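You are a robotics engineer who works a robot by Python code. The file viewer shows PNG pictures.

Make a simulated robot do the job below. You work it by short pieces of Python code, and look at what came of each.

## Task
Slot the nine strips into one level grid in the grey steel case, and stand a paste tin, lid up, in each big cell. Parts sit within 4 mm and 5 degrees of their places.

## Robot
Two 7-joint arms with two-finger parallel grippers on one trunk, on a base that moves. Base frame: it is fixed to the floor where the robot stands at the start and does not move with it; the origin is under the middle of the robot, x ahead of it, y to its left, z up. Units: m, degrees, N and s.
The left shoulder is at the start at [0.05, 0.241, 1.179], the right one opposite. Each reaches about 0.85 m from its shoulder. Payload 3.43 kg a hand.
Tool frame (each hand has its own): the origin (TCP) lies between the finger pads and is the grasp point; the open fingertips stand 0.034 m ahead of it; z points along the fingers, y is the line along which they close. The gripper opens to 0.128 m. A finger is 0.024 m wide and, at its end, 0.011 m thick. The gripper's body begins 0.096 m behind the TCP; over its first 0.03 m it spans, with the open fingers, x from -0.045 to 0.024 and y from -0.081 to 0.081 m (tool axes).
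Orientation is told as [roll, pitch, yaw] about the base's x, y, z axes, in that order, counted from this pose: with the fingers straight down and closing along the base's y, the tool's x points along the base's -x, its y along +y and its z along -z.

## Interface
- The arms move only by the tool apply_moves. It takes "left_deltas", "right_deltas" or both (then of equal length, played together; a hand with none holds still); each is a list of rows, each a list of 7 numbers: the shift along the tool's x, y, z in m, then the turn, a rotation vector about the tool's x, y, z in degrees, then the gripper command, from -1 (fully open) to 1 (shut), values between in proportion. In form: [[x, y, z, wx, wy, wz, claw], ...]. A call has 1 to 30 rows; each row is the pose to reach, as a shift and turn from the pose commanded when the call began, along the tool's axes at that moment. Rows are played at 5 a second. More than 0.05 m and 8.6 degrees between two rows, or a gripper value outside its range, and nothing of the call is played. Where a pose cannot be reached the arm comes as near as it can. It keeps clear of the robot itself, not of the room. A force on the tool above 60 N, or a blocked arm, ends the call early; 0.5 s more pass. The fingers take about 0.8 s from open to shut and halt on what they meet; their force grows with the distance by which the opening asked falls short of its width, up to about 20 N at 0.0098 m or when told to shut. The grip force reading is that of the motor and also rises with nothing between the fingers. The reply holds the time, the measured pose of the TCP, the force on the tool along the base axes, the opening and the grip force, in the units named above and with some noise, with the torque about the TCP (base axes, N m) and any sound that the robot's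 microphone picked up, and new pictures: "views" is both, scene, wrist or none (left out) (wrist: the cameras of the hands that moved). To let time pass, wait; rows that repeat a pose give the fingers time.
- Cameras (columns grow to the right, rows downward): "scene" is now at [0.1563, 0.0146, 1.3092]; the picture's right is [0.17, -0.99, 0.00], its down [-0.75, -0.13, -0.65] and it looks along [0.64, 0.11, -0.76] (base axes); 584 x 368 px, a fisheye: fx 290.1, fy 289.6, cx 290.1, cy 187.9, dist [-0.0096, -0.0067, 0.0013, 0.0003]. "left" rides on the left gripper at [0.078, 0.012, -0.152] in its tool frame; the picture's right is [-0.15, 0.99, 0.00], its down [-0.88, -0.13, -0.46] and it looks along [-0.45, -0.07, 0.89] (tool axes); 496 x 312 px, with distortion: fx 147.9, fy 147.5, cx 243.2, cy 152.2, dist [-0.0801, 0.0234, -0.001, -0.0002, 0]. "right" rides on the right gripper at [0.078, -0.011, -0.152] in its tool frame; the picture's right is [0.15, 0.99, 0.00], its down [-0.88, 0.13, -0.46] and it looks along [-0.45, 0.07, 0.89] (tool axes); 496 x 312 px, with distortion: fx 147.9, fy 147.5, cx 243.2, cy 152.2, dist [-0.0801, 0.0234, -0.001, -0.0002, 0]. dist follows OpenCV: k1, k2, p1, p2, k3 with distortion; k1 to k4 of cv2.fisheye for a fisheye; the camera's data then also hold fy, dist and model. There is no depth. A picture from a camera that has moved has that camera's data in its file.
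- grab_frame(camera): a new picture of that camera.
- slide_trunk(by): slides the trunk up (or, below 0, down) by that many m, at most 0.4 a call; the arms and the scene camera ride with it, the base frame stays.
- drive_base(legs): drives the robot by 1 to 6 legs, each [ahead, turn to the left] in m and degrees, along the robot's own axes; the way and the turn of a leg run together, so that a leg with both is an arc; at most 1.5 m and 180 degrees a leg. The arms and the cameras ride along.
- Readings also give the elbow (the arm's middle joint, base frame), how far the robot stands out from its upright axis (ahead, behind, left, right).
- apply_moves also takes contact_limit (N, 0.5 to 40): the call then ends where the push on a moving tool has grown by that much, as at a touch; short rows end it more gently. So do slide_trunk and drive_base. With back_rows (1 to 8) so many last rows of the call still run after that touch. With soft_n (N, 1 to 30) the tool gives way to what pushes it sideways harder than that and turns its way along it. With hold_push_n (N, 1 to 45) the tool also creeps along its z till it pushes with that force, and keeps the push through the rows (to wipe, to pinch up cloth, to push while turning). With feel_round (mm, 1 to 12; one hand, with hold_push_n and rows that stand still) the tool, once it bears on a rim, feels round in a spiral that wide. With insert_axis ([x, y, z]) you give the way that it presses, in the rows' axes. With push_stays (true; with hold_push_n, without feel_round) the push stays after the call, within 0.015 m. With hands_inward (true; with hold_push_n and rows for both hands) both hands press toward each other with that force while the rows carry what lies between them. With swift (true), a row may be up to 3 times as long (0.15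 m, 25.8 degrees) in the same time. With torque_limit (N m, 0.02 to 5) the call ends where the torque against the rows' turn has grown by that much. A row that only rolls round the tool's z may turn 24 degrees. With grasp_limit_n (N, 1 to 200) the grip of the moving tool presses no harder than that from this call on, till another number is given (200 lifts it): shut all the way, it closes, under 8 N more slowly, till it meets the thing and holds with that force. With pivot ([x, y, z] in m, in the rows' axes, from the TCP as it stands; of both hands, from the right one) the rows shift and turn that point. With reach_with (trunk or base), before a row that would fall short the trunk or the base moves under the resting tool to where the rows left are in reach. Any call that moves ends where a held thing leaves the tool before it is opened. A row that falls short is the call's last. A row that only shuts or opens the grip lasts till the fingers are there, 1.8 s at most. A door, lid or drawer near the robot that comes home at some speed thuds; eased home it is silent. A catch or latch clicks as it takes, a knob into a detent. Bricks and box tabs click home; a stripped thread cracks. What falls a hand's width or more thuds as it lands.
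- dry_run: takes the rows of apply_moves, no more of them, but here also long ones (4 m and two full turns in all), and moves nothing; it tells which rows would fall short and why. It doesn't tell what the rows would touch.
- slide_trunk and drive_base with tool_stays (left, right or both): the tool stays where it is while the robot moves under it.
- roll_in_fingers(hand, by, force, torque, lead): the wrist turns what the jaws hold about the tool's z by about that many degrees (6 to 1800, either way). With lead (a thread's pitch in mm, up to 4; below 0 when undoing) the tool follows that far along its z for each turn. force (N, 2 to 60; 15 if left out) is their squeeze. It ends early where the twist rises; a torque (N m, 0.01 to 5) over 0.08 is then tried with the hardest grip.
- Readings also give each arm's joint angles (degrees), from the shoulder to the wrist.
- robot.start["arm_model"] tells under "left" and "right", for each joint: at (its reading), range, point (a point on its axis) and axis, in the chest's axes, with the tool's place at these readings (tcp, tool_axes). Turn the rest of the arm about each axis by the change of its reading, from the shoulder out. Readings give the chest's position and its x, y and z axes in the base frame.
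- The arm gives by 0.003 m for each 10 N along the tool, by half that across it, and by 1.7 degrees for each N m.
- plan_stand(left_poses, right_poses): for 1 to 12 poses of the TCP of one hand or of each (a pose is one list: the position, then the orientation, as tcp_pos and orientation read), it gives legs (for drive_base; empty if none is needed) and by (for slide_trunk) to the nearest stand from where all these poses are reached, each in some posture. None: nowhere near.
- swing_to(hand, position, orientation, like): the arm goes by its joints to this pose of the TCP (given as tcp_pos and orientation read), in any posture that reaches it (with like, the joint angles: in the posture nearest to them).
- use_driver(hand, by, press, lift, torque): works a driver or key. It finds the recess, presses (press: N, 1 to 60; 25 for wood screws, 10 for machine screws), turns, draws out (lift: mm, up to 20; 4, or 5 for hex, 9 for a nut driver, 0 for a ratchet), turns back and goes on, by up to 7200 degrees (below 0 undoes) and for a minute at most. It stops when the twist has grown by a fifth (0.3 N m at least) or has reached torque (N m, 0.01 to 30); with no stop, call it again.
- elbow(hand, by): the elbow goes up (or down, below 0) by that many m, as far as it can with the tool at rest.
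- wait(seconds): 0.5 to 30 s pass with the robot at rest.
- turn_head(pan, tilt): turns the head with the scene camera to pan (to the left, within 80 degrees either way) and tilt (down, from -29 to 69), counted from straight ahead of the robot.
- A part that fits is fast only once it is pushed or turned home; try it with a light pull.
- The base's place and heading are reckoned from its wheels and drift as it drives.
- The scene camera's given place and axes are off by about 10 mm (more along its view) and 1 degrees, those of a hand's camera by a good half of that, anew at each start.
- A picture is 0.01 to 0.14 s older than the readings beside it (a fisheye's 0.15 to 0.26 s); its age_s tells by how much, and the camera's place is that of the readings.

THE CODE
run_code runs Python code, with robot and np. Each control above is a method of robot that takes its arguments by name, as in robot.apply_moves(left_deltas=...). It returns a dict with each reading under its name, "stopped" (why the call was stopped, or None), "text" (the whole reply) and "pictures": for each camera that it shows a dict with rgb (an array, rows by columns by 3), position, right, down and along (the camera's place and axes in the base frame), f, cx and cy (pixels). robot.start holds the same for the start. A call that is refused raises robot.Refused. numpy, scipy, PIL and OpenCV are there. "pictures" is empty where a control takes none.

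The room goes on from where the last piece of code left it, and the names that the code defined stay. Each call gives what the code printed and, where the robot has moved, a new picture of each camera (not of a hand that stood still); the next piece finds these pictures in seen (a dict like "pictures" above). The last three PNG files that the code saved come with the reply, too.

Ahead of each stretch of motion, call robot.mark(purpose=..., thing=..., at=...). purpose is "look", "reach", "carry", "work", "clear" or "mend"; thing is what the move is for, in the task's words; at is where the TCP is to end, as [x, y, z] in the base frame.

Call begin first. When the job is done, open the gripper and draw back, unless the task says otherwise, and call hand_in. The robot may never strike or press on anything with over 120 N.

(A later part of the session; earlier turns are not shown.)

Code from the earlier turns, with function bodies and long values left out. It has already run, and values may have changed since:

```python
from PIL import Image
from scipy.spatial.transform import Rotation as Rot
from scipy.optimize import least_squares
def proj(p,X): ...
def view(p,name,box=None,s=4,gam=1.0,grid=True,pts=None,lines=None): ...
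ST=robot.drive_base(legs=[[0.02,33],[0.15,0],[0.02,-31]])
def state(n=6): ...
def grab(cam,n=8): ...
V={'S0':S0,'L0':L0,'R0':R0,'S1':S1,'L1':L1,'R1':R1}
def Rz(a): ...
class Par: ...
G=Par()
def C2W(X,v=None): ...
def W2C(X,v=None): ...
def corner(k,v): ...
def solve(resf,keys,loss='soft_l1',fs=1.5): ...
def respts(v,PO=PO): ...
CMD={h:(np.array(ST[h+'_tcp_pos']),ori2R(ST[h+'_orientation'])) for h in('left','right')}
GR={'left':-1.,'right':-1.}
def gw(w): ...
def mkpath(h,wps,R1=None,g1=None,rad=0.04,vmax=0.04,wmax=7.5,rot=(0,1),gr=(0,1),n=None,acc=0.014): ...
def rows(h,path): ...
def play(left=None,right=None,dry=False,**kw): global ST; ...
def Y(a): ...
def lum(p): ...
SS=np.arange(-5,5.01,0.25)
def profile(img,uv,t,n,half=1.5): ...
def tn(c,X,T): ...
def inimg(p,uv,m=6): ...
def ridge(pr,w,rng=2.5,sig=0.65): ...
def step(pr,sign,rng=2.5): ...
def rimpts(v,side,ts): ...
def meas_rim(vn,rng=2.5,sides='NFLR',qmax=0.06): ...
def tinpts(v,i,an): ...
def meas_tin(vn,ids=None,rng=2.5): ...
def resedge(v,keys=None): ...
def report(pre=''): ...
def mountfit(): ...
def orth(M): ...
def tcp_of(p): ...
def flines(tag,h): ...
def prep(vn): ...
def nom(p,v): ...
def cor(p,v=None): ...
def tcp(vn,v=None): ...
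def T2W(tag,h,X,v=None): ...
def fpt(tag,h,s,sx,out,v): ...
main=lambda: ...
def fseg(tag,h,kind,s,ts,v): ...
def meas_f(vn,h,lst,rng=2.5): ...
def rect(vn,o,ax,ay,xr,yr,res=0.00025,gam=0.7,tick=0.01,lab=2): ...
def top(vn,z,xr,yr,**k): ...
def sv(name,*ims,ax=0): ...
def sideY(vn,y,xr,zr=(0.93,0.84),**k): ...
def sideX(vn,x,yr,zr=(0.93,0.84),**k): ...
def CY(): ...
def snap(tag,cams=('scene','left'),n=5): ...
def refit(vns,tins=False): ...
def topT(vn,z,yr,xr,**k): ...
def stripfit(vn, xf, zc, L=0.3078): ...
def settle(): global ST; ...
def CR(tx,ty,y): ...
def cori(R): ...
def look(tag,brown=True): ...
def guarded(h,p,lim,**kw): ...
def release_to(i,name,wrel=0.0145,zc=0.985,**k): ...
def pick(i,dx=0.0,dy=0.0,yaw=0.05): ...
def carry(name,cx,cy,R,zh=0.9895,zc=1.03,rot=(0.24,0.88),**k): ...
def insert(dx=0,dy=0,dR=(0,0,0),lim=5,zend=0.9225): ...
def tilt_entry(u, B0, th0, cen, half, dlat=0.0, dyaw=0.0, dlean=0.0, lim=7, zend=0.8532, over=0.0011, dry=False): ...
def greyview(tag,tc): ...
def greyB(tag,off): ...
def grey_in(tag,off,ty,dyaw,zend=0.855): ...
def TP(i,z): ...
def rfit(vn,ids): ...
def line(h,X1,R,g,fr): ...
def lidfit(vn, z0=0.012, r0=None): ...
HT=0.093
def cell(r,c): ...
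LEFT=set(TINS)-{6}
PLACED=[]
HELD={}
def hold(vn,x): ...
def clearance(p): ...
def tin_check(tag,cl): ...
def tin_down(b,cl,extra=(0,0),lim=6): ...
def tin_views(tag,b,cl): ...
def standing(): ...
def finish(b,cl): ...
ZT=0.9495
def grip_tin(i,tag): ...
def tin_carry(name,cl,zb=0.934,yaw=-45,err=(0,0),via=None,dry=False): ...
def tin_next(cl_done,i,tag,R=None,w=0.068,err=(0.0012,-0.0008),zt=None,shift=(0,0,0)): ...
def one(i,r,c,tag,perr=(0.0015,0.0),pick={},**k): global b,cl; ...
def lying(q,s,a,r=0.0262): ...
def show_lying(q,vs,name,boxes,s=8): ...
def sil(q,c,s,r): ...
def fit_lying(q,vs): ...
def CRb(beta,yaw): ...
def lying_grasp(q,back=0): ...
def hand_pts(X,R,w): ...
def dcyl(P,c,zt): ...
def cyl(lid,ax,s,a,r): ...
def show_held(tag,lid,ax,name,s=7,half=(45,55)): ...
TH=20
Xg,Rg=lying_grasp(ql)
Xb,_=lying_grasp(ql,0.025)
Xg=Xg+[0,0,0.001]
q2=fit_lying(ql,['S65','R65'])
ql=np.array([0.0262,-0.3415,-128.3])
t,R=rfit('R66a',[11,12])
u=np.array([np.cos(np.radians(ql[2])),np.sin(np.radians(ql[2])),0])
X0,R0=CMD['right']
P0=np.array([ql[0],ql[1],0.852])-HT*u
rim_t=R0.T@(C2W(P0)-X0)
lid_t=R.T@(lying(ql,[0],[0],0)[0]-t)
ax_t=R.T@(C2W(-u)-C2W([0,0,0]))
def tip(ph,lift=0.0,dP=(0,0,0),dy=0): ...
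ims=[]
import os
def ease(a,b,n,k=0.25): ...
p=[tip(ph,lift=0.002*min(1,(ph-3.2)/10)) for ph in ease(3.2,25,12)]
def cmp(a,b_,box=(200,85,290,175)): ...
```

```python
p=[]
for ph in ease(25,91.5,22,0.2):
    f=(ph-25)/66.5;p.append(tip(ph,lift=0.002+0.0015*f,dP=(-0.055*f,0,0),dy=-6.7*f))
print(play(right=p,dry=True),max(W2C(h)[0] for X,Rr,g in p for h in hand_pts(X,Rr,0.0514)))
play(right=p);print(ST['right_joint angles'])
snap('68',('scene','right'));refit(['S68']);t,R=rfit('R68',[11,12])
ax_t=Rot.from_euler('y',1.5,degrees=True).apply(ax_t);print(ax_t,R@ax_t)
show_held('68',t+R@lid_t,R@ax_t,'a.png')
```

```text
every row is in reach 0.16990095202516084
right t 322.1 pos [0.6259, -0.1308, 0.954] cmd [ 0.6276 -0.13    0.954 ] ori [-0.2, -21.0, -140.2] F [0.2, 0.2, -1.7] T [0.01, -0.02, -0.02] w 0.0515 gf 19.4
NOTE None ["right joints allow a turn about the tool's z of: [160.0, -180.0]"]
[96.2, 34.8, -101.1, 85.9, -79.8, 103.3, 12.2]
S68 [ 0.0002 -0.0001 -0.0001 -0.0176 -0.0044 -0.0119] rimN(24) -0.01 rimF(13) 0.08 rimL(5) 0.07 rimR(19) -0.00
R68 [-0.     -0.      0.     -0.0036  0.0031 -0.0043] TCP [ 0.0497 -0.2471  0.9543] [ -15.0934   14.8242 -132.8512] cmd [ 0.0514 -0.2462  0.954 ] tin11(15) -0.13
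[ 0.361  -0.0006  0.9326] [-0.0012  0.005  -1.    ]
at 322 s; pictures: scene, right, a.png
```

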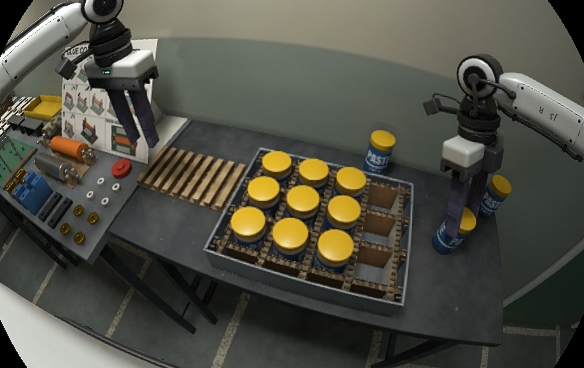

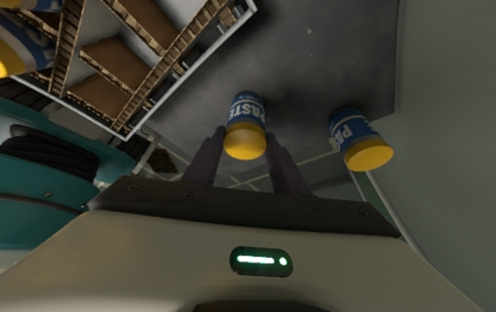

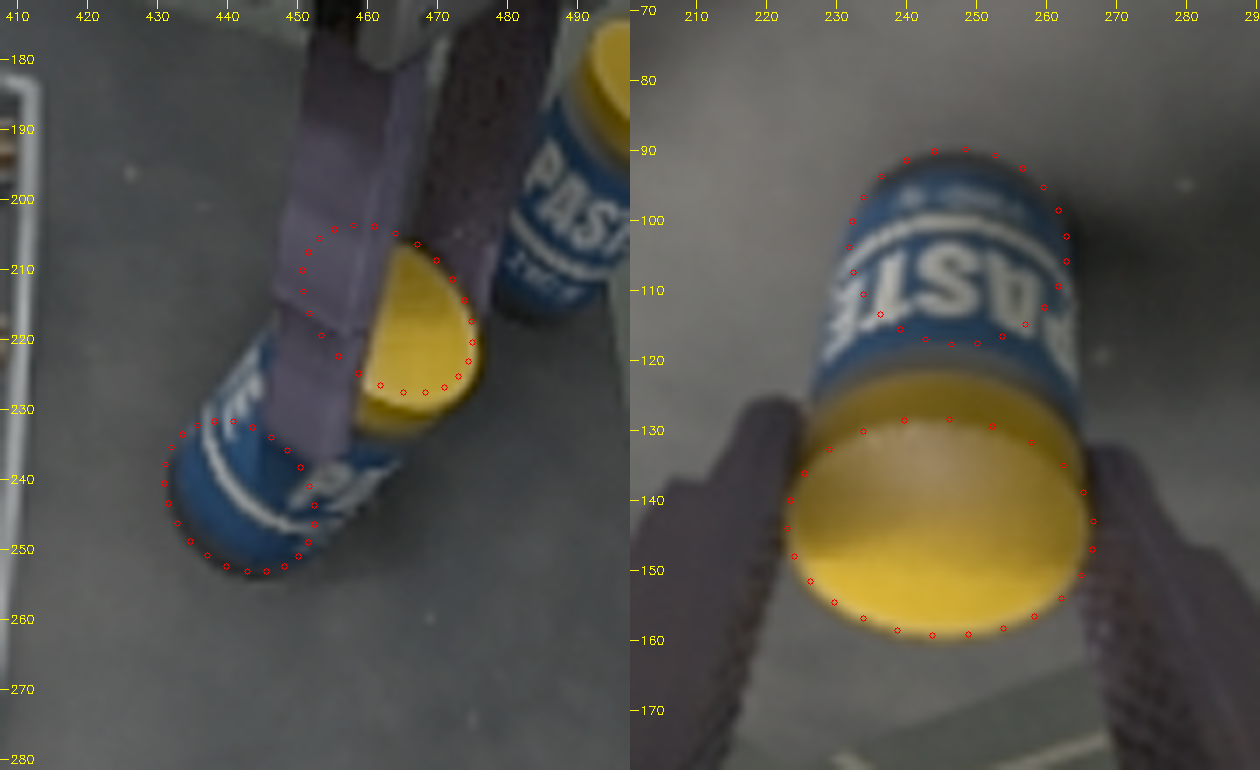

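```python
X0,R0=CMD['right']
play(right=[(X0+[0,0,z],R0,1.0) for z in(0.001,0.003,0.006,0.008,0.008,0.008,0.008)])
snap('69',('scene','right'));refit(['S69']);t,R=rfit('R69',[11,12]);cmp('R68','R69')
show_held('69',t+R@lid_t,R@ax_t,'b.png',s=9,half=(35,42))
```

```text
right t 323.6 pos [0.6255, -0.1313, 0.9635] cmd [ 0.6276 -0.13    0.962 ] ori [-0.2, -21.0, -140.3] F [0.5, -0.2, -2.1] T [0.0, 0.01, -0.01] w 0.0515 gf 19.9
NOTE None ["right joints allow a turn about the tool's z of: [160.0, -180.0]"]
S69 [ 0.0001 -0.0001 -0.     -0.023  -0.0061 -0.0141] rimN(24) -0.00 rimF(12) 0.10 rimL(7) 0.00 rimR(19) -0.01
R69 [ 0.0002  0.0001 -0.0001  0.014  -0.0124  0.0208] TCP [ 0.0501 -0.2466  0.9627] [ -15.0401   14.7864 -133.0048] cmd [ 0.0514 -0.2462  0.962 ] tin11(16) -0.05
at 324 s; pictures: scene, right, a.png, b.png
```

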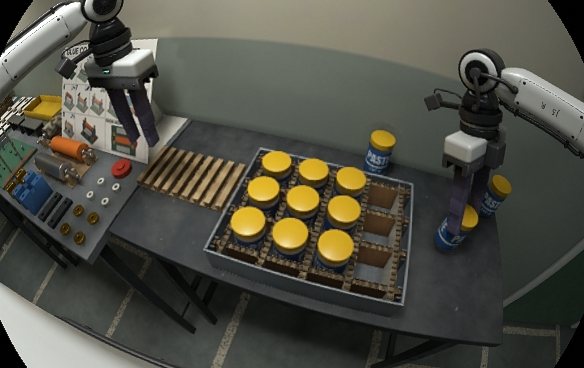

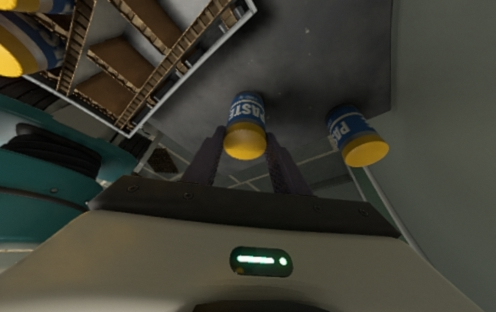

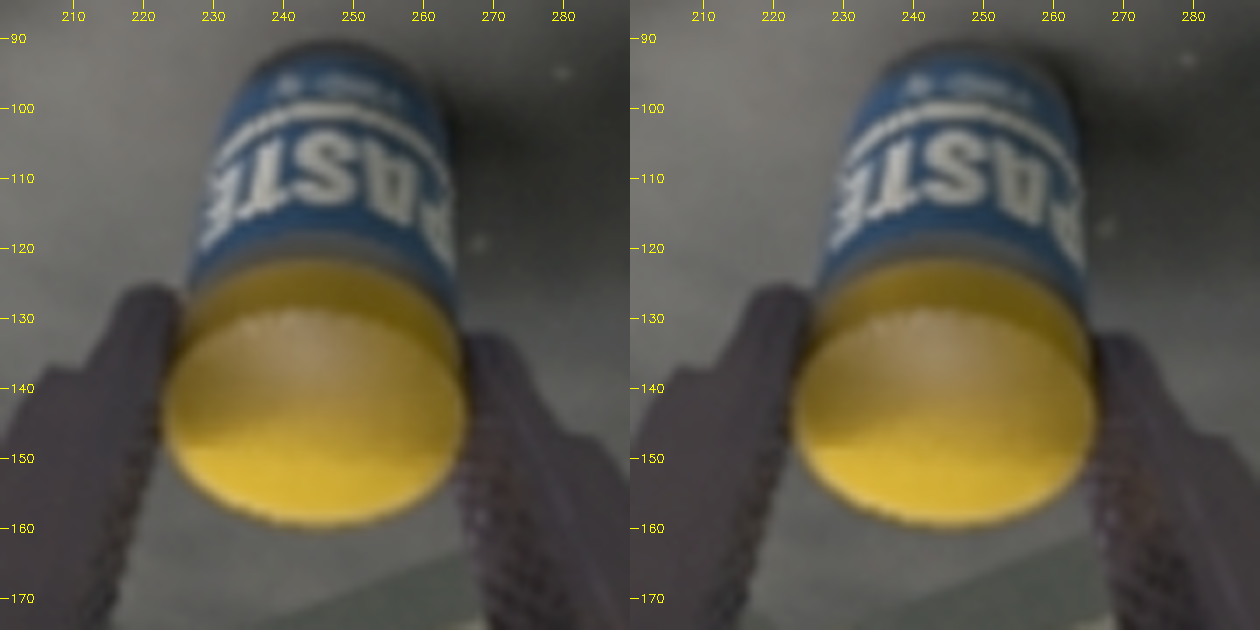

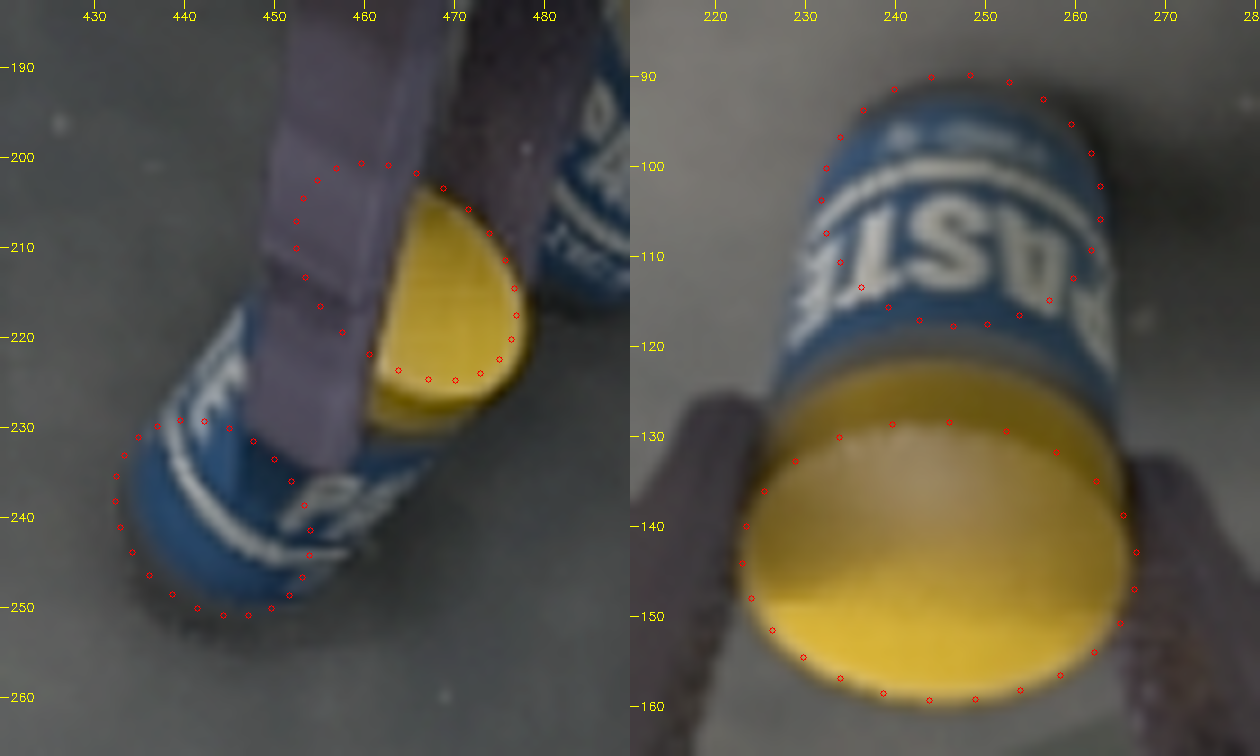

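```python
c=cor(V['R69']);hx,hy=G.v['case'][3]/2,G.v['case'][4]/2;zr=G.v['case'][5]
K=[C2W([sx*hx,sy*hy,zr]) for sx,sy in((1,1),(1,-1),(-1,-1),(-1,1))]
an=np.linspace(0,2*np.pi,24,endpoint=False)
view(c,'a.png',box=(0,0,420,190),s=3,gam=0.6,pts=np.vstack([tinpts(G.v,11,an)]+[cyl(C2W(cc+[0,0,0.948]),np.array([0,0,-1.]),0*an,an,.0264) for cc in PLACED[6:]]),lines=[(K[i],K[(i+1)%4]) for i in (1,2)])
```

```text
at 324 s; pictures: a.png
```

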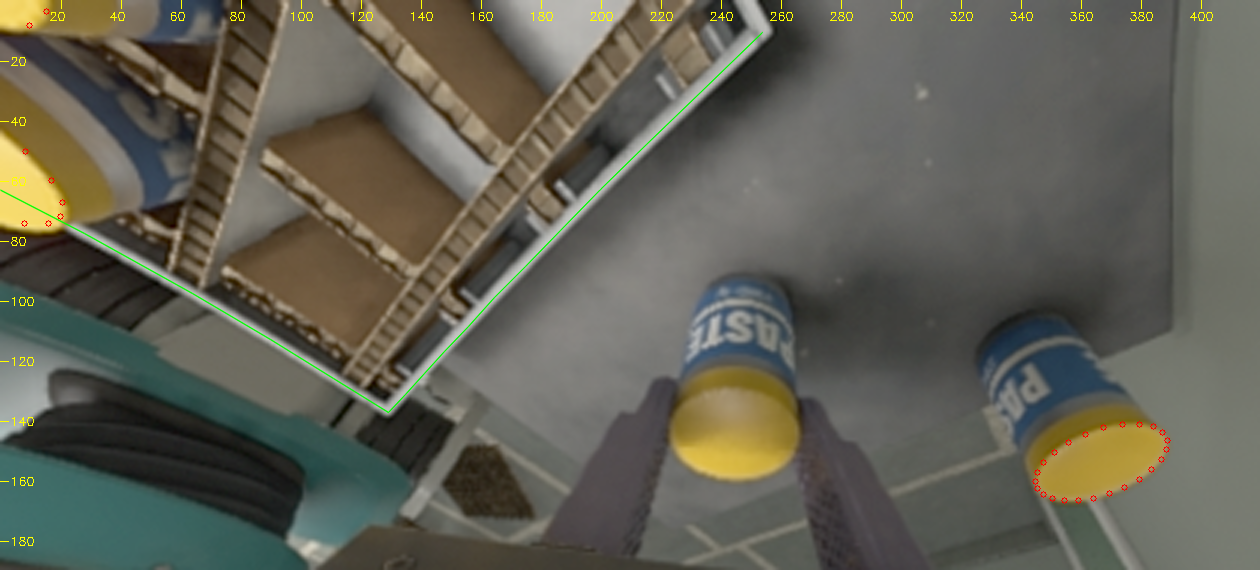

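```python
def tin_obs(vn,lid,ax,sb,rb,occ=None):
    # lid outline against the background and the label's white band
    c=cor(V[vn]);im=V[vn]['rgbf'];yl=im[...,0]-im[...,2];OB=[];cam=c['position']
    for a in np.radians(np.arange(0,360,10)):
        X=cyl(lid,ax,[0],[a],.0264)[0];T=(cyl(lid,ax,[0],[a+1e-3],.0264)[0]-X)/2.64e-5;rad=(X-lid)/.0264
        facing=rad@(cam-X)/np.linalg.norm(cam-X)
        uv,t,n=tn(c,X,T);cu=proj(c,lid)[0]
        if not inimg(V[vn],uv): continue
        if n@(uv-cu)<0:n=-n
        e=step(profile(im[...,0],uv,t,n,1),-1,3.)
        if e and e[1]>12:
            qq=uv+n*(e[0]-1.8);col=im[int(round(qq[1])),int(round(qq[0]))]
            if col[0]-col[2]>50 and not(occ and occ(X,c)): OB.append((c,0,a,'lid',uv+n*e[0],n))
        X=cyl(lid,ax,[sb],[a],rb)[0]
        if rad@(cam-X)/np.linalg.norm(cam-X)>0.15 and not(occ and occ(X,c)):
            uv,t,n=tn(c,X,T);pr=profile(im[...,0],uv,t,n,1);m=np.abs(SS)<=2.5;i=np.where(m)[0][np.argmax(pr[m])]
            if abs(SS[i])<2.2 and pr[i]>1.5*max(pr[max(i-9,0)],pr[min(i+9,len(pr)-1)]):
                k=slice(i-5,i+6);w=np.clip(pr[k]-0.6*pr[i],0,None);OB.append((c,1,a,'band',uv+n*(SS[k]*w).sum()/w.sum(),n))
    return OB
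def tin_res(OB,lid,ax,sb,rb): return np.array([(proj(c,cyl(lid,ax,[sb*k],[a],rb if k else .0264))[0]-U)@n for c,k,a,_,U,n in OB])/0.3
dn=np.array([0,0,-1.]);x=np.array([0.058,0.0252])
for vs in(['R69'],['R67'],['R66b'],['R64y'],['S69'],['S66b']):
    for it in range(3):
        OB=[o for vn in vs for o in tin_obs(vn,TP(11,0.9448),dn,*x) if o[1]]
        if len(OB)<3: break
        S=least_squares(lambda y:np.r_[tin_res(OB,TP(11,0.9448),dn,*y),(y[1]-0.0252)/0.0003],x,loss='soft_l1');x=S.x
    print(vs,x,len(OB),np.median(np.abs(S.fun))*.3)
```

```text
['R69'] [0.0623 0.0257] 14 0.10802379370509328
['R67'] [0.0621 0.0254] 13 0.03877035785789062
['R66b'] [0.0628 0.0254] 14 0.13853270914734978
['R64y'] [0.0631 0.0252] 8 0.022175188921855618
['S69'] [0.0616 0.0253] 9 0.09126769111975044
['S66b'] [0.0619 0.0253] 14 0.08145812213262914
at 324 s; pictures: none, as the robot has not moved
```

```python
SB,RB=0.0623,0.0254
def finger_occ(t,R,w=0.0515):
    def occ(X,c):
        d=c['position']-X;d/=np.linalg.norm(d);P=(X+np.arange(0.001,0.1,0.002)[:,None]*d-t)@R
        th=np.where(P[:,2]>0,0.011,0.022)
        return bool(((np.abs(P[:,0])<0.016)&(np.abs(P[:,1])>w/2-0.003)&(np.abs(P[:,1])<w/2+th+0.004)&(P[:,2]<0.038)).any())
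    return occ
def fit_held(tag,lid,ax,cams='SR',pri=0.01):
    t,R=tcp('R'+tag);occ=finger_occ(t,R);x0=np.r_[lid,ax[:2]/-ax[2]];x=x0.copy()
    un=lambda x:(x[:3],np.r_[x[3:],-1]/np.linalg.norm(np.r_[x[3:],-1]))
    for it in range(3):
        OB=[o for k in cams for o in tin_obs(k+tag,*un(x),SB,RB,occ if k=='S' else None)]
        S=least_squares(lambda y:np.r_[tin_res(OB,*un(y),SB,RB),(y[:3]-x0[:3])/pri,(y[3:]-x0[3:])/0.1],x,loss='soft_l1',x_scale=[.001]*3+[.01]*2);x=S.x
    lid,ax=un(x);print(cams,'lid',W2C(lid),'foot',W2C(lid+HT*ax),'tilt',np.round(np.degrees(Rz(-CY())@ax)[:2],1),[sum(1 for o in OB if o[1]==k) for k in(0,1)],'res %.2f'%(np.median(np.abs(S.fun))*.3),'in tool',R.T@(lid-t),R.T@ax)
    return lid,ax
t,R=tcp('R69')
fit_held('69',t+R@lid_t,R@ax_t,'R');fit_held('69',t+R@lid_t,R@ax_t,'S',pri=0.002);lid,ax=fit_held('69',t+R@lid_t,R@ax_t)
show_held('69',lid,ax,'b.png',s=9,half=(35,42))
```

```text
R lid [ 0.0457 -0.2506  0.9539] foot [ 0.0471 -0.2487  0.8609] tilt [0.9 1.2] [34, 12] res 0.08 in tool [-0.0024 -0.0002  0.0104] [ 0.3816 -0.001   0.9243]
S lid [ 0.0451 -0.2502  0.9556] foot [ 0.0461 -0.2493  0.8626] tilt [0.6 0.5] [12, 12] res 0.04 in tool [-0.0031 -0.0009  0.0088] [0.371  0.0043 0.9286]
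SR lid [ 0.0459 -0.2504  0.9542] foot [ 0.0474 -0.2488  0.8613] tilt [0.9 1. ] [46, 24] res 0.11 in tool [-0.0023 -0.0002  0.0099] [0.3799 0.0026 0.925 ]
at 324 s; pictures: b.png
```

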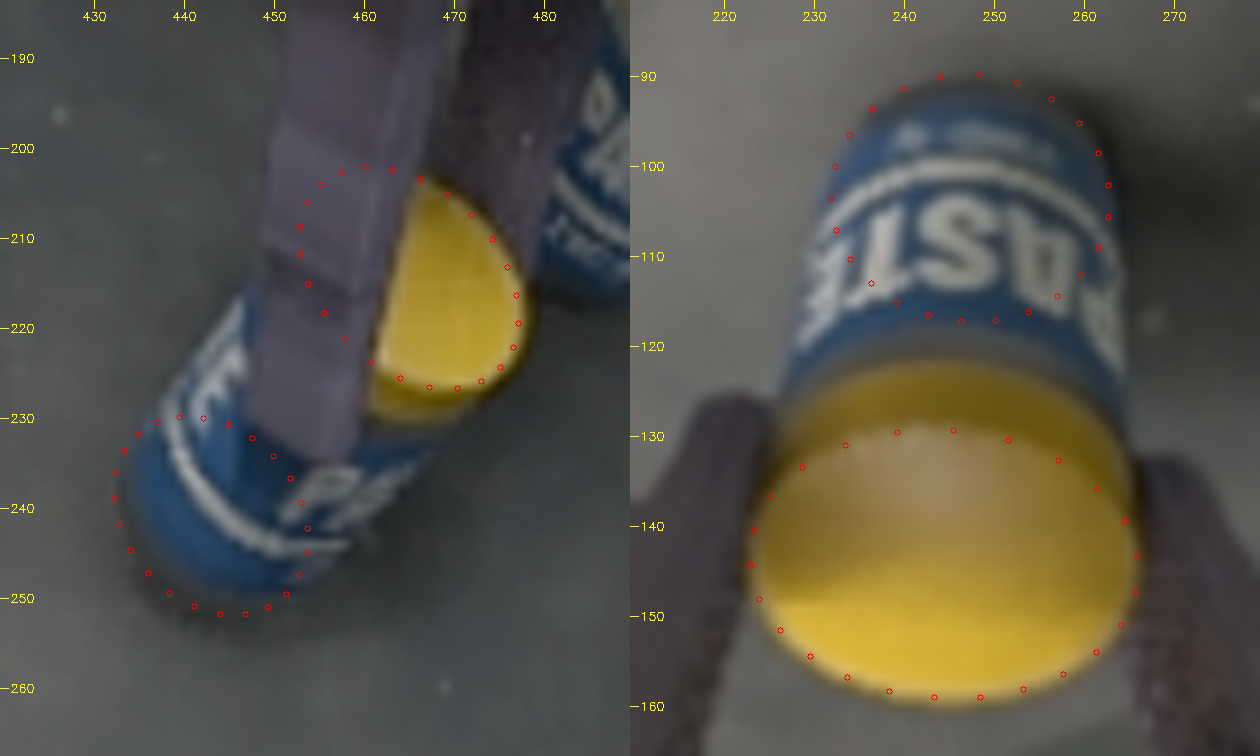

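```python
def set_held(tag,lid,ax):
    t,R=tcp('R'+tag);HELD.update(lid=R.T@(lid-t),axis=R.T@ax,bot=R.T@(lid+HT*ax-t),Rerr=CMD['right'][1].T@R)
def upright(R0):
    a=R0@HELD['Rerr']@HELD['axis'];v=np.cross(a,dn);return Rot.from_rotvec(v/np.linalg.norm(v)*np.arcsin(np.linalg.norm(v))).as_matrix()@R0
def carry2(name,cl,R,err=(0,0),zb=0.934,via=None,vmax=0.022,dry=False):
    X0,R0=CMD['right'];off=R@HELD['Rerr']@HELD['bot'];tg=C2W(cl+[-err[0],-err[1],0.9215])-off;zc=zb-off[2]
    w=[[X0[0],X0[1],zc]]+([np.r_[(C2W(np.r_[via,0])-off)[:2],zc]] if via is not None else [])+[[tg[0],tg[1],zc],tg+[0,0,0.001]]
    p=mkpath('right',w,R,rad=[0.025]+([0.04] if via is not None else [])+[0.02],rot=(0.3,0.85),vmax=vmax,acc=0.005)+[(tg,R,1.0)]
    m,mr=clearance(p);d=play(right=p,dry=True);print(len(p),'clear of tins %.3f, of the rim %.3f'%(m,mr),d)
    if dry or m<0.009 or mr<0.005 or 'every row' not in d: return False
    robot.mark(purpose="carry",thing=name,at=[float(tg[0]),float(tg[1]),0.956])
    play(right=p);return not ST['stopped']
def check2(tag,cl):
    snap(tag,('scene','right'));refit(['S'+tag]);t,R=rfit('R'+tag,[i for i in (12,11) if i in LEFT])
    fit_held(tag,t+R@HELD['lid'],R@HELD['axis'],'R');lid,ax=fit_held(tag,t+R@HELD['lid'],R@HELD['axis']);b=W2C(lid+HT*ax)
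    print('foot off',(b-cl)[:2]*1000,'by the hand alone',(W2C(t+R@HELD['bot'])-cl)*1000);show_held(tag,lid,ax,'b.png',s=7,half=(45,50));return b
set_held('69',lid,ax);cl=cell(2,3)
if carry2("tenth paste tin",cl,upright(CMD['right'][1]),err=(-0.001,-0.0003)): b=check2('70',cl)
```

```text
16 clear of tins 0.015, of the rim 0.012 every row is in reach
right t 327.1 pos [0.5246, 0.0277, 1.023] cmd [0.5279 0.0283 1.0228] ori [-0.2, -22.4, -140.1] F [-0.5, 1.0, -2.2] T [0.02, -0.02, -0.02] w 0.0515 gf 19.9
NOTE None ["right joints allow a turn about the tool's z of: [160.0, -210.0]"]
S70 [ 0.0001 -0.0001  0.     -0.0215 -0.0209 -0.0094] rimN(24) -0.00 rimF(9) 0.09 rimL(8) 0.06 rimR(8) 0.02
R70 [ 0.     -0.0002  0.0003 -0.0708 -0.0165 -0.0091] TCP [-0.0647 -0.0983  1.024 ] [ -16.1909   15.6536 -132.6318] cmd [-0.0625 -0.0979  1.0228] tin11(16) -0.13
R lid [-0.0693 -0.1026  1.0153] foot [-0.0693 -0.1023  0.9223] tilt [-0.   0.2] [34, 11] res 0.07 in tool [-0.0025 -0.0002  0.0104] [ 0.3832 -0.0012  0.9237]
SR lid [-0.0686 -0.1022  1.0164] foot [-0.0682 -0.1025  0.9234] tilt [ 0.3 -0.2] [49, 20] res 0.19 in tool [-0.0022  0.      0.0091] [0.3813 0.0075 0.9244]
foot off [-0.355  -0.3344] by the hand alone [ -1.2026  -0.2835 922.6836]
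at 327 s; pictures: scene, right, b.png
```

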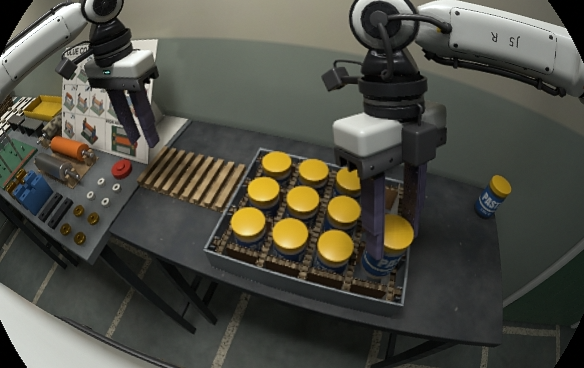

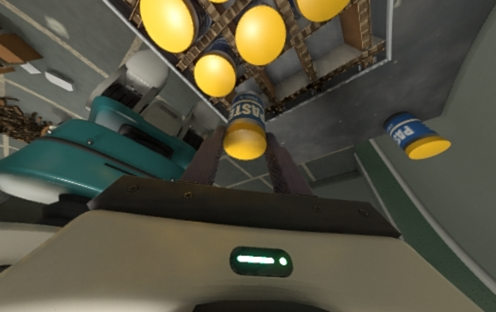

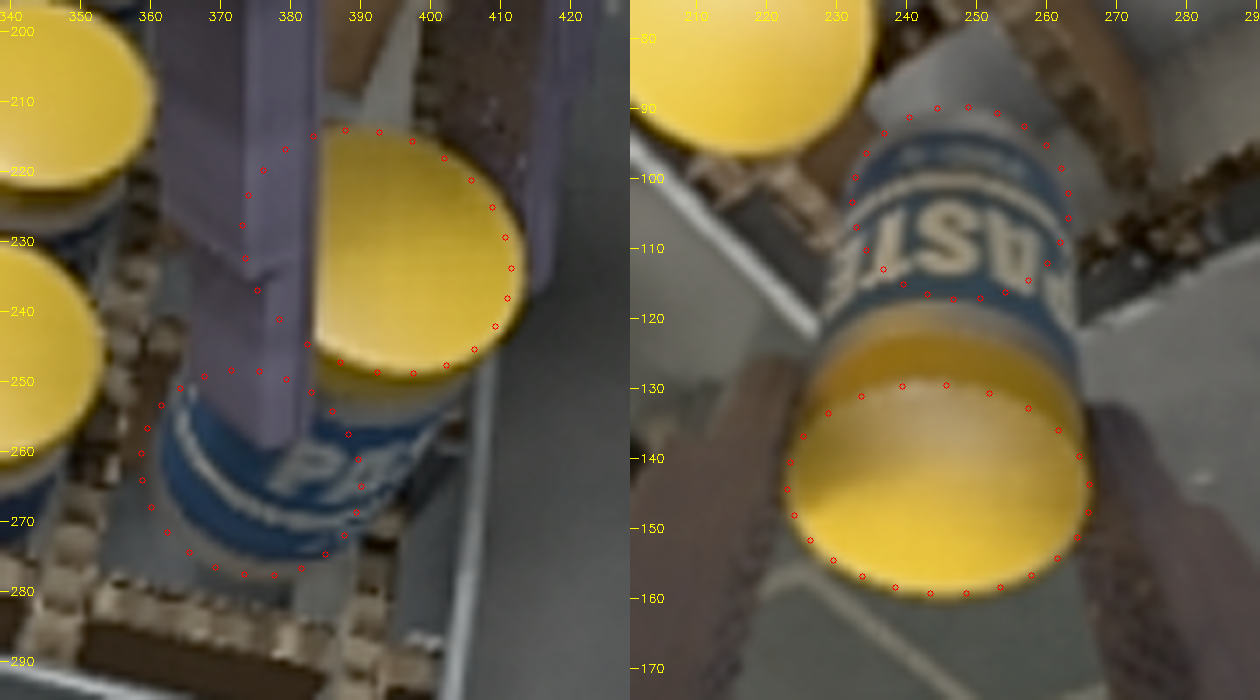

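```python
b[2]=0.9228
tin_down(b,cl,extra=(0.0003,0))
X,R=CMD['right'];print('foot z',ST['right_tcp_pos'][2]+(R@HELD['bot'])[2])
snap('71',('scene','right'));refit(['S71']);t,R=rfit('R71',[11,12]);lid,ax=fit_held('71',t+R@HELD['lid'],R@HELD['axis']);show_held('71',lid,ax,'b.png')
```

```text
right t 331.0 pos [0.5282, 0.0278, 0.9573] cmd [0.5286 0.0285 0.9535] ori [-0.1, -22.4, -140.1] F [0.2, 1.1, -2.4] T [0.0, 0.0, -0.01] w 0.0515 gf 19.9
NOTE stopped in row 16 (right hand): the force on the tool changed by as much as was asked; the commanded pose now lies on the row's line, as far along as the tool got ["right joints allow a turn about the tool's z of: [160.0, -210.0]", "stopped in row 16 (right hand): the force on the tool changed by as much as was asked; the commanded pose now lies on the row's line, as far along as the tool got"]
foot z 0.8560359724812537
S71 [ 0.0002 -0.0001 -0.0001 -0.0245 -0.0178 -0.0109] rimN(24) -0.01 rimF(4) -0.02 rimL(9) 0.10 rimR(11) -0.09
R71 [-0.0001 -0.     -0.      0.0149  0.0096 -0.0166] TCP [-0.0627 -0.0979  0.9578] [ -16.2045   15.6709 -132.6181] cmd [-0.0619 -0.0975  0.9573] tin11(12) -0.31
SR lid [-0.0671 -0.102   0.9496] foot [-0.0691 -0.102   0.8566] tilt [-1.2  0. ] [52, 0] res 0.25 in tool [-0.0024 -0.0002  0.0099] [ 0.3676 -0.0135  0.9299]
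at 331 s; pictures: scene, right, b.png
```

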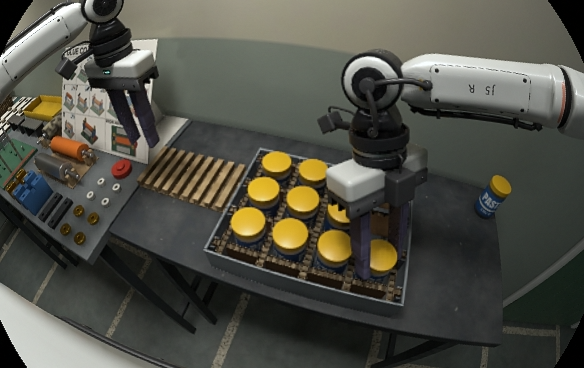

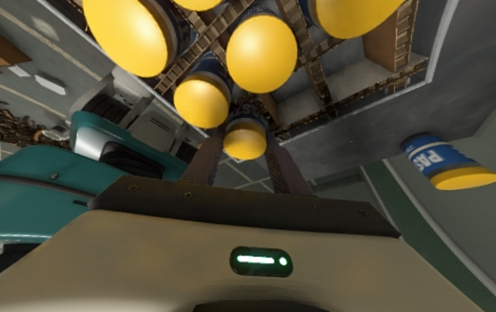

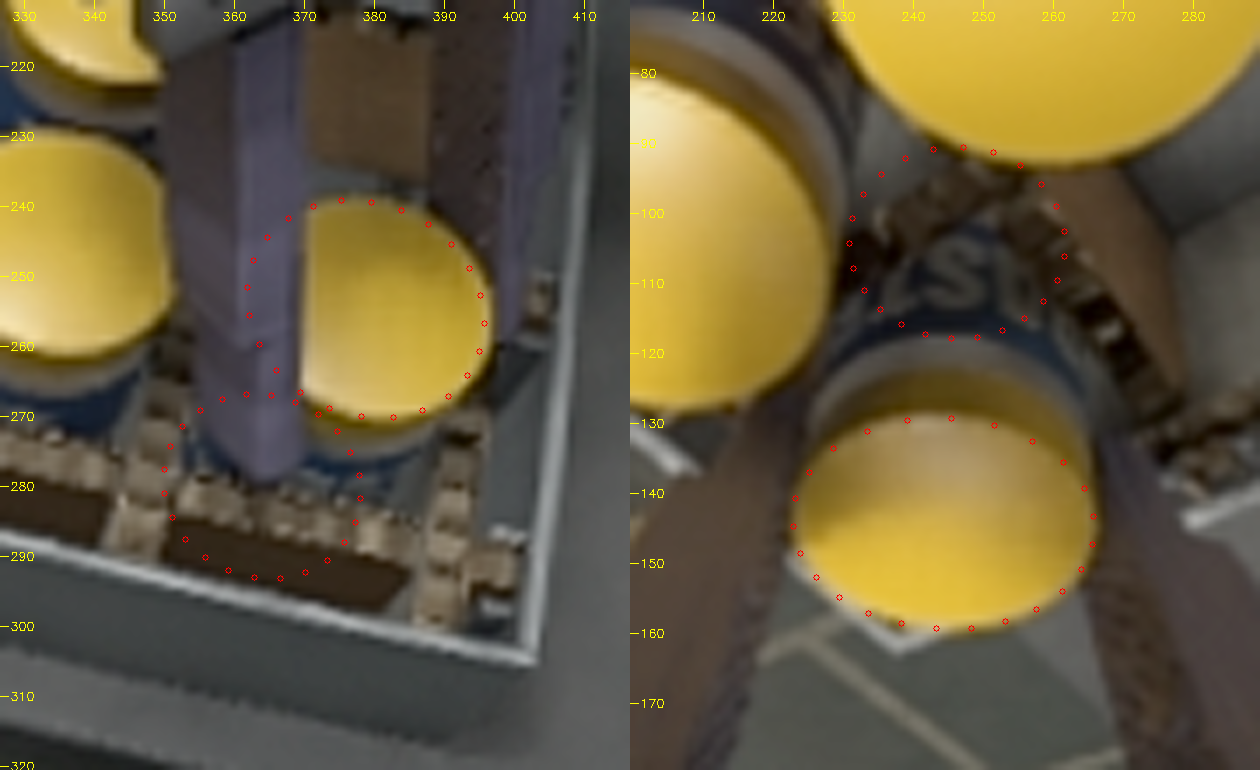

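```python
X0=CMD['right'][0];R=CR(0,0,-28);tg=TP(11,ZT)-C2W([0.0005,0.0005,0])+C2W([0,0,0])
g0=GR['right'];GR['right']=gw(0.062)
p=mkpath('right',[[X0[0],X0[1],1.02],[tg[0],tg[1],1.02],tg],R,gw(0.068),rad=0.026,rot=(0.12,0.8),gr=(0.2,0.4),vmax=0.03,acc=0.007,wmax=8)
GR['right']=g0;d=play(right=p,dry=True);print(len(p),d)
wx=max(W2C(h)[0] for X,Rr,g in p for h in hand_pts(X,Rr,0.068))
ct=min(dcyl(hand_pts(X,Rr,0.062),C2W(c),0.948) for X,Rr,g in p for c in PLACED)
print('wall x %.3f, placed tins %.3f'%(wx,ct),[round(dcyl(hand_pts(X,Rr,0.064),C2W(cl),0.948),4) for X,Rr,g in p[:6]],[round(dcyl(hand_pts(X,Rr,0.068),TP(11,0),0.9448),4) for X,Rr,g in p[-6:]])
```

```text
23 every row is in reach
wall x 0.244, placed tins 0.007 [np.float64(0.0052), np.float64(0.0052), np.float64(0.0136), np.float64(0.0321), np.float64(0.0366), np.float64(0.0373)] [np.float64(0.0412), np.float64(0.0331), np.float64(0.0139), np.float64(0.0092), np.float64(0.0092), np.float64(0.0092)]
at 331 s; pictures: scene
```

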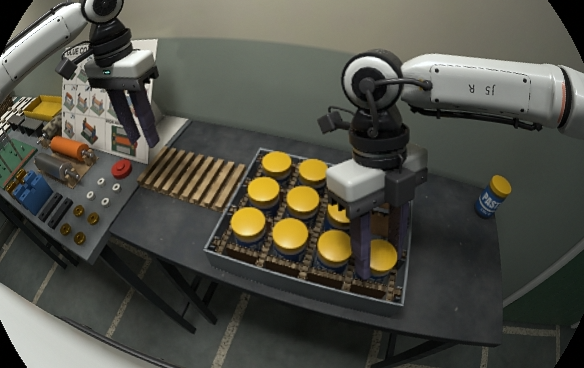

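```python
R=CR(0,0,-25);GR['right']=gw(0.062)
p=mkpath('right',[[X0[0],X0[1],1.02],[tg[0],tg[1],1.02],tg],R,gw(0.068),rad=0.026,rot=(0.12,0.8),gr=(0.2,0.4),vmax=0.03,acc=0.007,wmax=8)
GR['right']=g0;d=play(right=p,dry=True);print(len(p),d,max(W2C(h)[0] for X,Rr,g in p for h in hand_pts(X,Rr,0.068)))
assert 'every row' in d
PLACED.append(cl)
robot.mark(purpose="clear",thing="tenth paste tin",at=[float(X0[0]),float(X0[1]),1.02])
play(right=[(*CMD['right'],gw(0.062))])
robot.mark(purpose="reach",thing="eleventh paste tin",at=[float(v) for v in tg])
play(right=p)
snap('72',('scene','right'));refit(['S72']);t,R=rfit('R72',[12]);lid,ax=fit_held('72',TP(11,0.9448),dn);show_held('72',lid,ax,'b.png')
```

```text
24 every row is in reach 0.24148144802516777
right t 331.8 pos [0.5283, 0.0277, 0.9573] cmd [0.5286 0.0285 0.9573] ori [-0.2, -22.4, -140.1] F [-0.3, -0.4, 0.5] T [0.04, 0.01, -0.01] w 0.0623 gf 0.1
NOTE None ["right joints allow a turn about the tool's z of: [160.0, -210.0]"]
right t 336.9 pos [0.7297, -0.2586, 0.9483] cmd [ 0.7312 -0.2588  0.9495] ori [0.2, -0.1, -30.4] F [-0.2, -0.5, 0.1] T [0.03, -0.01, -0.01] w 0.0681 gf 0.1
NOTE None ["right joints allow a turn about the tool's z of: [300.0, -40.0]"]
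S72 [ 0.0002 -0.0001 -0.0001 -0.0333 -0.0057 -0.0206] rimN(24) 0.00 rimF(13) 0.11 rimL(6) 0.05 rimR(20) -0.01
R72 [ 0.      0.0003  0.0003  0.055  -0.007   0.002 ] TCP [ 0.1654 -0.3655  0.9491] [  0.1795  -0.185  -25.1004] cmd [ 0.1665 -0.3649  0.9495] rimR(3) -0.14
SR lid [ 0.1664 -0.3647  0.9453] foot [ 0.1667 -0.3676  0.8524] tilt [ 0.2 -1.8] [57, 13] res 0.17 in tool [-0.0006  0.0011  0.0037] [-0.0144 -0.0311  0.9994]
at 337 s; pictures: scene, right, b.png
```

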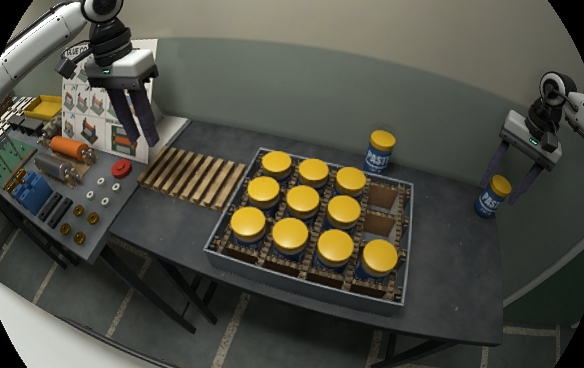

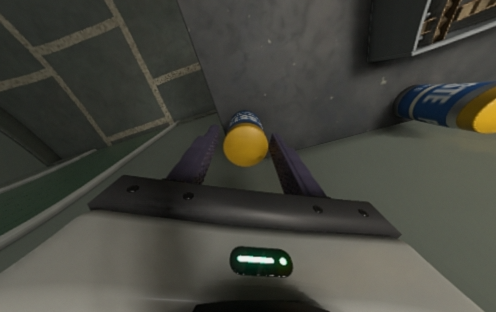

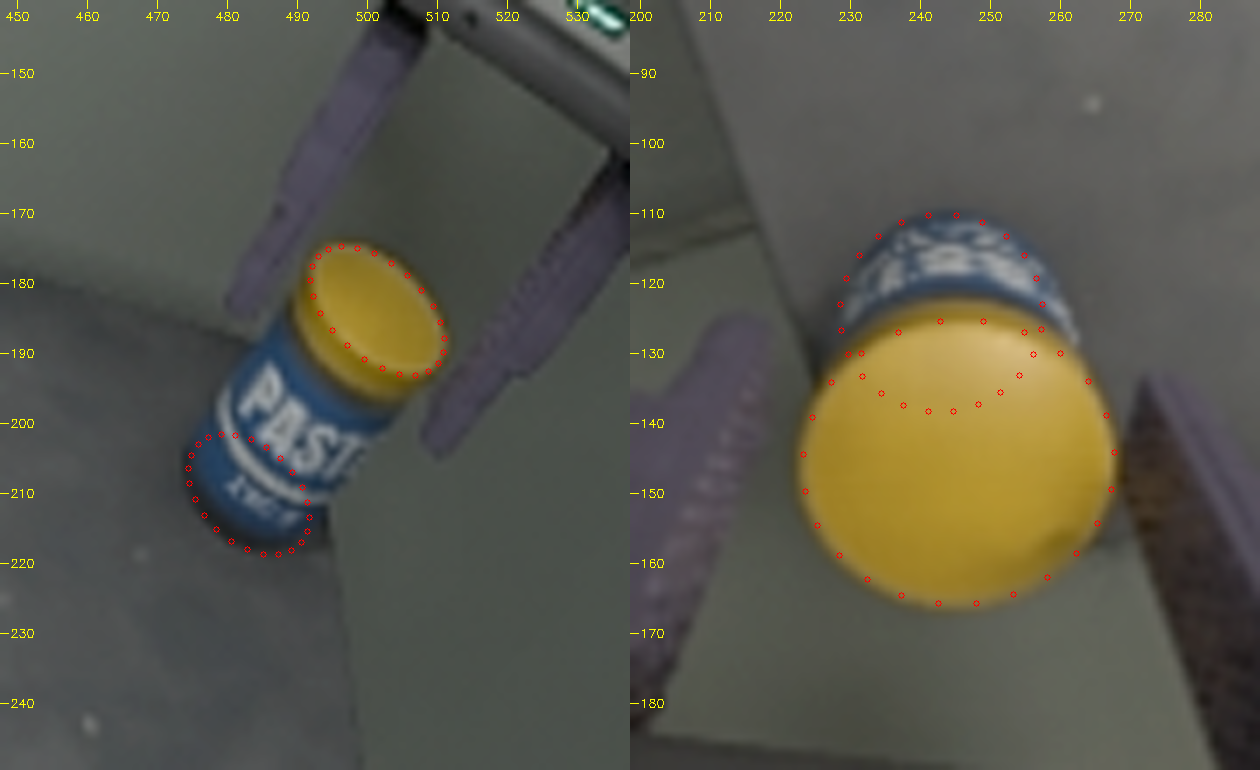

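```python
ok=grip_tin(11,'73a');print(ok)
def testlift(tag):
    X0,R0=CMD['right']
    play(right=[(X0+[0,0,z],R0,1.0) for z in(0.001,0.003,0.005,0.005,0.005,0.005)])
    snap(tag,('right',));x=lidfit('R'+tag,HELD['lid'][2]);print('lid moved',(x-HELD['lid'])*1000)
    return ST['right_force'][2]<-1.3 and np.linalg.norm(x-HELD['lid'])<0.0015
if ok:
    robot.mark(purpose="carry",thing="eleventh paste tin",at=[float(v) for v in C2W(cell(1,3)+[0,0,0.953])])
    print(testlift('73b'));cmp('R73a','R73b')
```

```text
right t 338.6 pos [0.7301, -0.2587, 0.9487] cmd [ 0.7312 -0.2588  0.9495] ori [0.1, -0.2, -30.4] F [-0.1, 0.2, 0.8] T [-0.06, 0.0, 0.0] w 0.0508 gf 19.4
NOTE None ["right joints allow a turn about the tool's z of: [300.0, -40.0]"]
R73a [ 0.      0.0002  0.0002  0.0392 -0.0051  0.0015] TCP [ 0.1651 -0.3653  0.9487] [  0.0574  -0.2124 -25.0968] cmd [ 0.1665 -0.3649  0.9495] rimR(3) -0.10
lid in tool [-0.0005  0.0002  0.003 ] 19 0.24
lid [ 0.1656 -0.3654  0.9457] was [ 0.167  -0.3644  0.9448]
True
right t 339.9 pos [0.7306, -0.2587, 0.9548] cmd [ 0.7312 -0.2588  0.9545] ori [0.2, -0.1, -30.4] F [0.0, 0.2, -2.7] T [0.0, 0.01, 0.01] w 0.0508 gf 20.0
NOTE None ["right joints allow a turn about the tool's z of: [300.0, -40.0]"]
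lid in tool [-0.0004  0.0002  0.0027] 19 0.25
lid moved [ 0.1083 -0.0229 -0.2959]
True
at 340 s; pictures: scene, right, a.png
```

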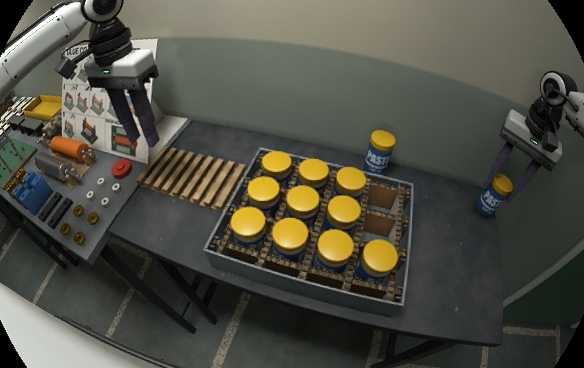

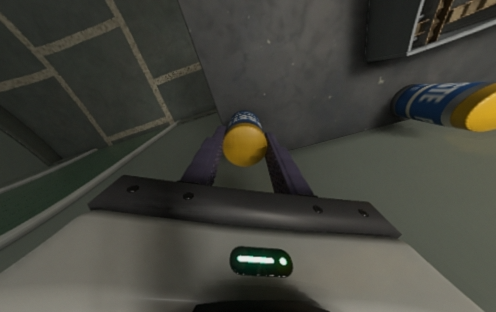

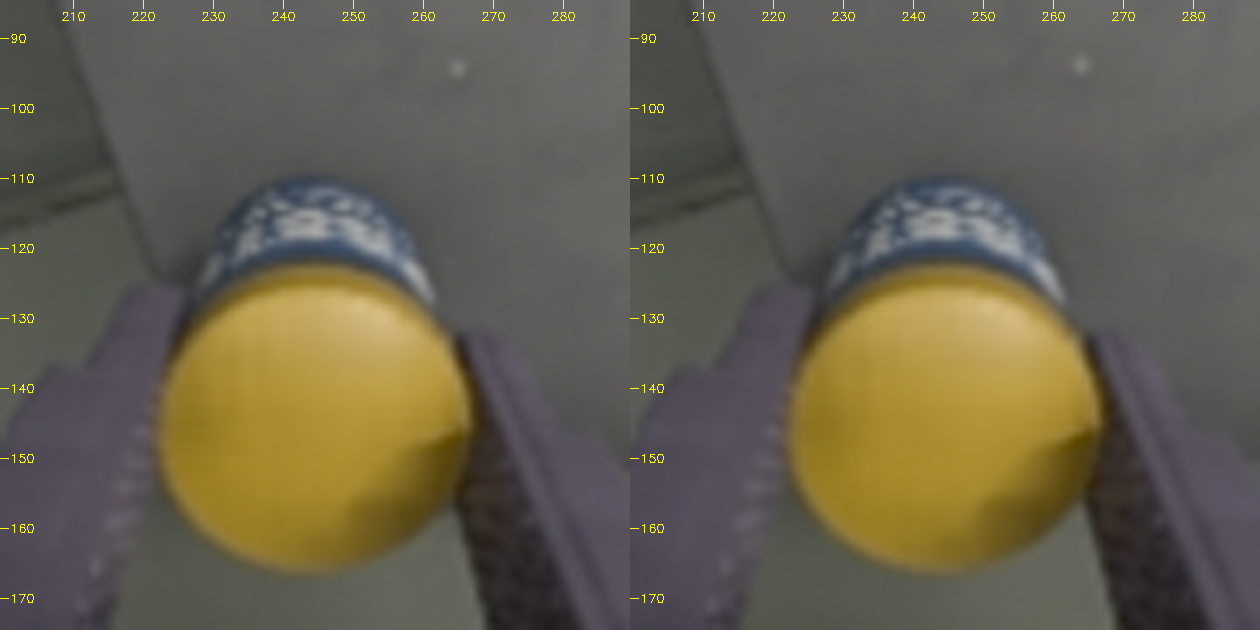

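```python
def carry3(name,cl,R,pre,err=(0,0),zb=0.934,vmax=0.022,rad=None,rot=(0.3,0.85),dry=False):
    X0,R0=CMD['right'];off=R@HELD['Rerr']@HELD['bot'];tg=C2W(cl+[-err[0],-err[1],0.9215])-off;zc=zb-off[2]
    w=[C2W(q_)-off for q_ in pre]+[[tg[0],tg[1],zc],tg+[0,0,0.001]]
    p=mkpath('right',w,R,rad=rad,rot=rot,vmax=vmax,acc=0.005)+[(tg,R,1.0)]
    m,mr=clearance(p);d=play(right=p,dry=True);print(len(p),'clear of tins %.3f, of the rim %.3f'%(m,mr),d,'wall %.3f'%max(W2C(h)[0] for X,Rr,g in p for h in hand_pts(X,Rr,0.0515)))
    if dry or m<0.009 or mr<0.005 or 'every row' not in d: return False
    robot.mark(purpose="carry",thing=name,at=[float(tg[0]),float(tg[1]),0.953])
    play(right=p);return not ST['stopped']
cl=cell(1,3)
if carry3("eleventh paste tin",cl,CR(0,0,-45),[[0.09,-0.27,0.865],[0.06,-0.225,0.934]],err=(-0.0008,0.0),rad=[0.04,0.03,0.02],rot=(0.25,0.8)):
    b=tin_check('74',cl);tin_views('74',b,cl)
    print(finish(b,cl))
```

```text
20 clear of tins 0.015, of the rim 0.012 every row is in reach wall 0.239
right t 344.3 pos [0.5869, 0.0182, 1.0174] cmd [0.5901 0.0183 1.0175] ori [0.3, 0.1, -50.0] F [-0.8, -0.4, -2.1] T [0.0, 0.01, -0.03] w 0.0508 gf 20.0
NOTE None ["right joints allow a turn about the tool's z of: [250.0, -120.0]"]
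R74 [ 0.0004 -0.0002  0.0004 -0.0226 -0.0913 -0.0056] TCP [-0.001  -0.1024  1.0175] [  0.3301  -0.2766 -44.6936] cmd [ 0.0003 -0.102   1.0175] rimN(6) -0.03 rimF(12) -0.22 rimR(8) 0.06
lid in tool [-0.0011  0.0001  0.0035] 21 0.16
bottom [-0.0001 -0.1025  0.921 ] off [-0.0642 -0.3404] lid moved [-0.6284 -0.1176  0.4434]
right t 348.4 pos [0.5891, 0.0181, 0.9538] cmd [0.59   0.0187 0.95  ] ori [0.4, 0.1, -50.0] F [0.4, 0.2, -1.7] T [-0.01, -0.02, 0.01] w 0.0508 gf 19.1
NOTE stopped in row 16 (right hand): the force on the tool changed by as much as was asked; the commanded pose now lies on the row's line, as far along as the tool got ["right joints allow a turn about the tool's z of: [240.0, -120.0]", "stopped in row 16 (right hand): the force on the tool changed by as much as was asked; the commanded pose now lies on the row's line, as far along as the tool got"]
tin bottom z 0.8578, Fz -1.7
True
at 348 s; pictures: scene, right, b.png
```

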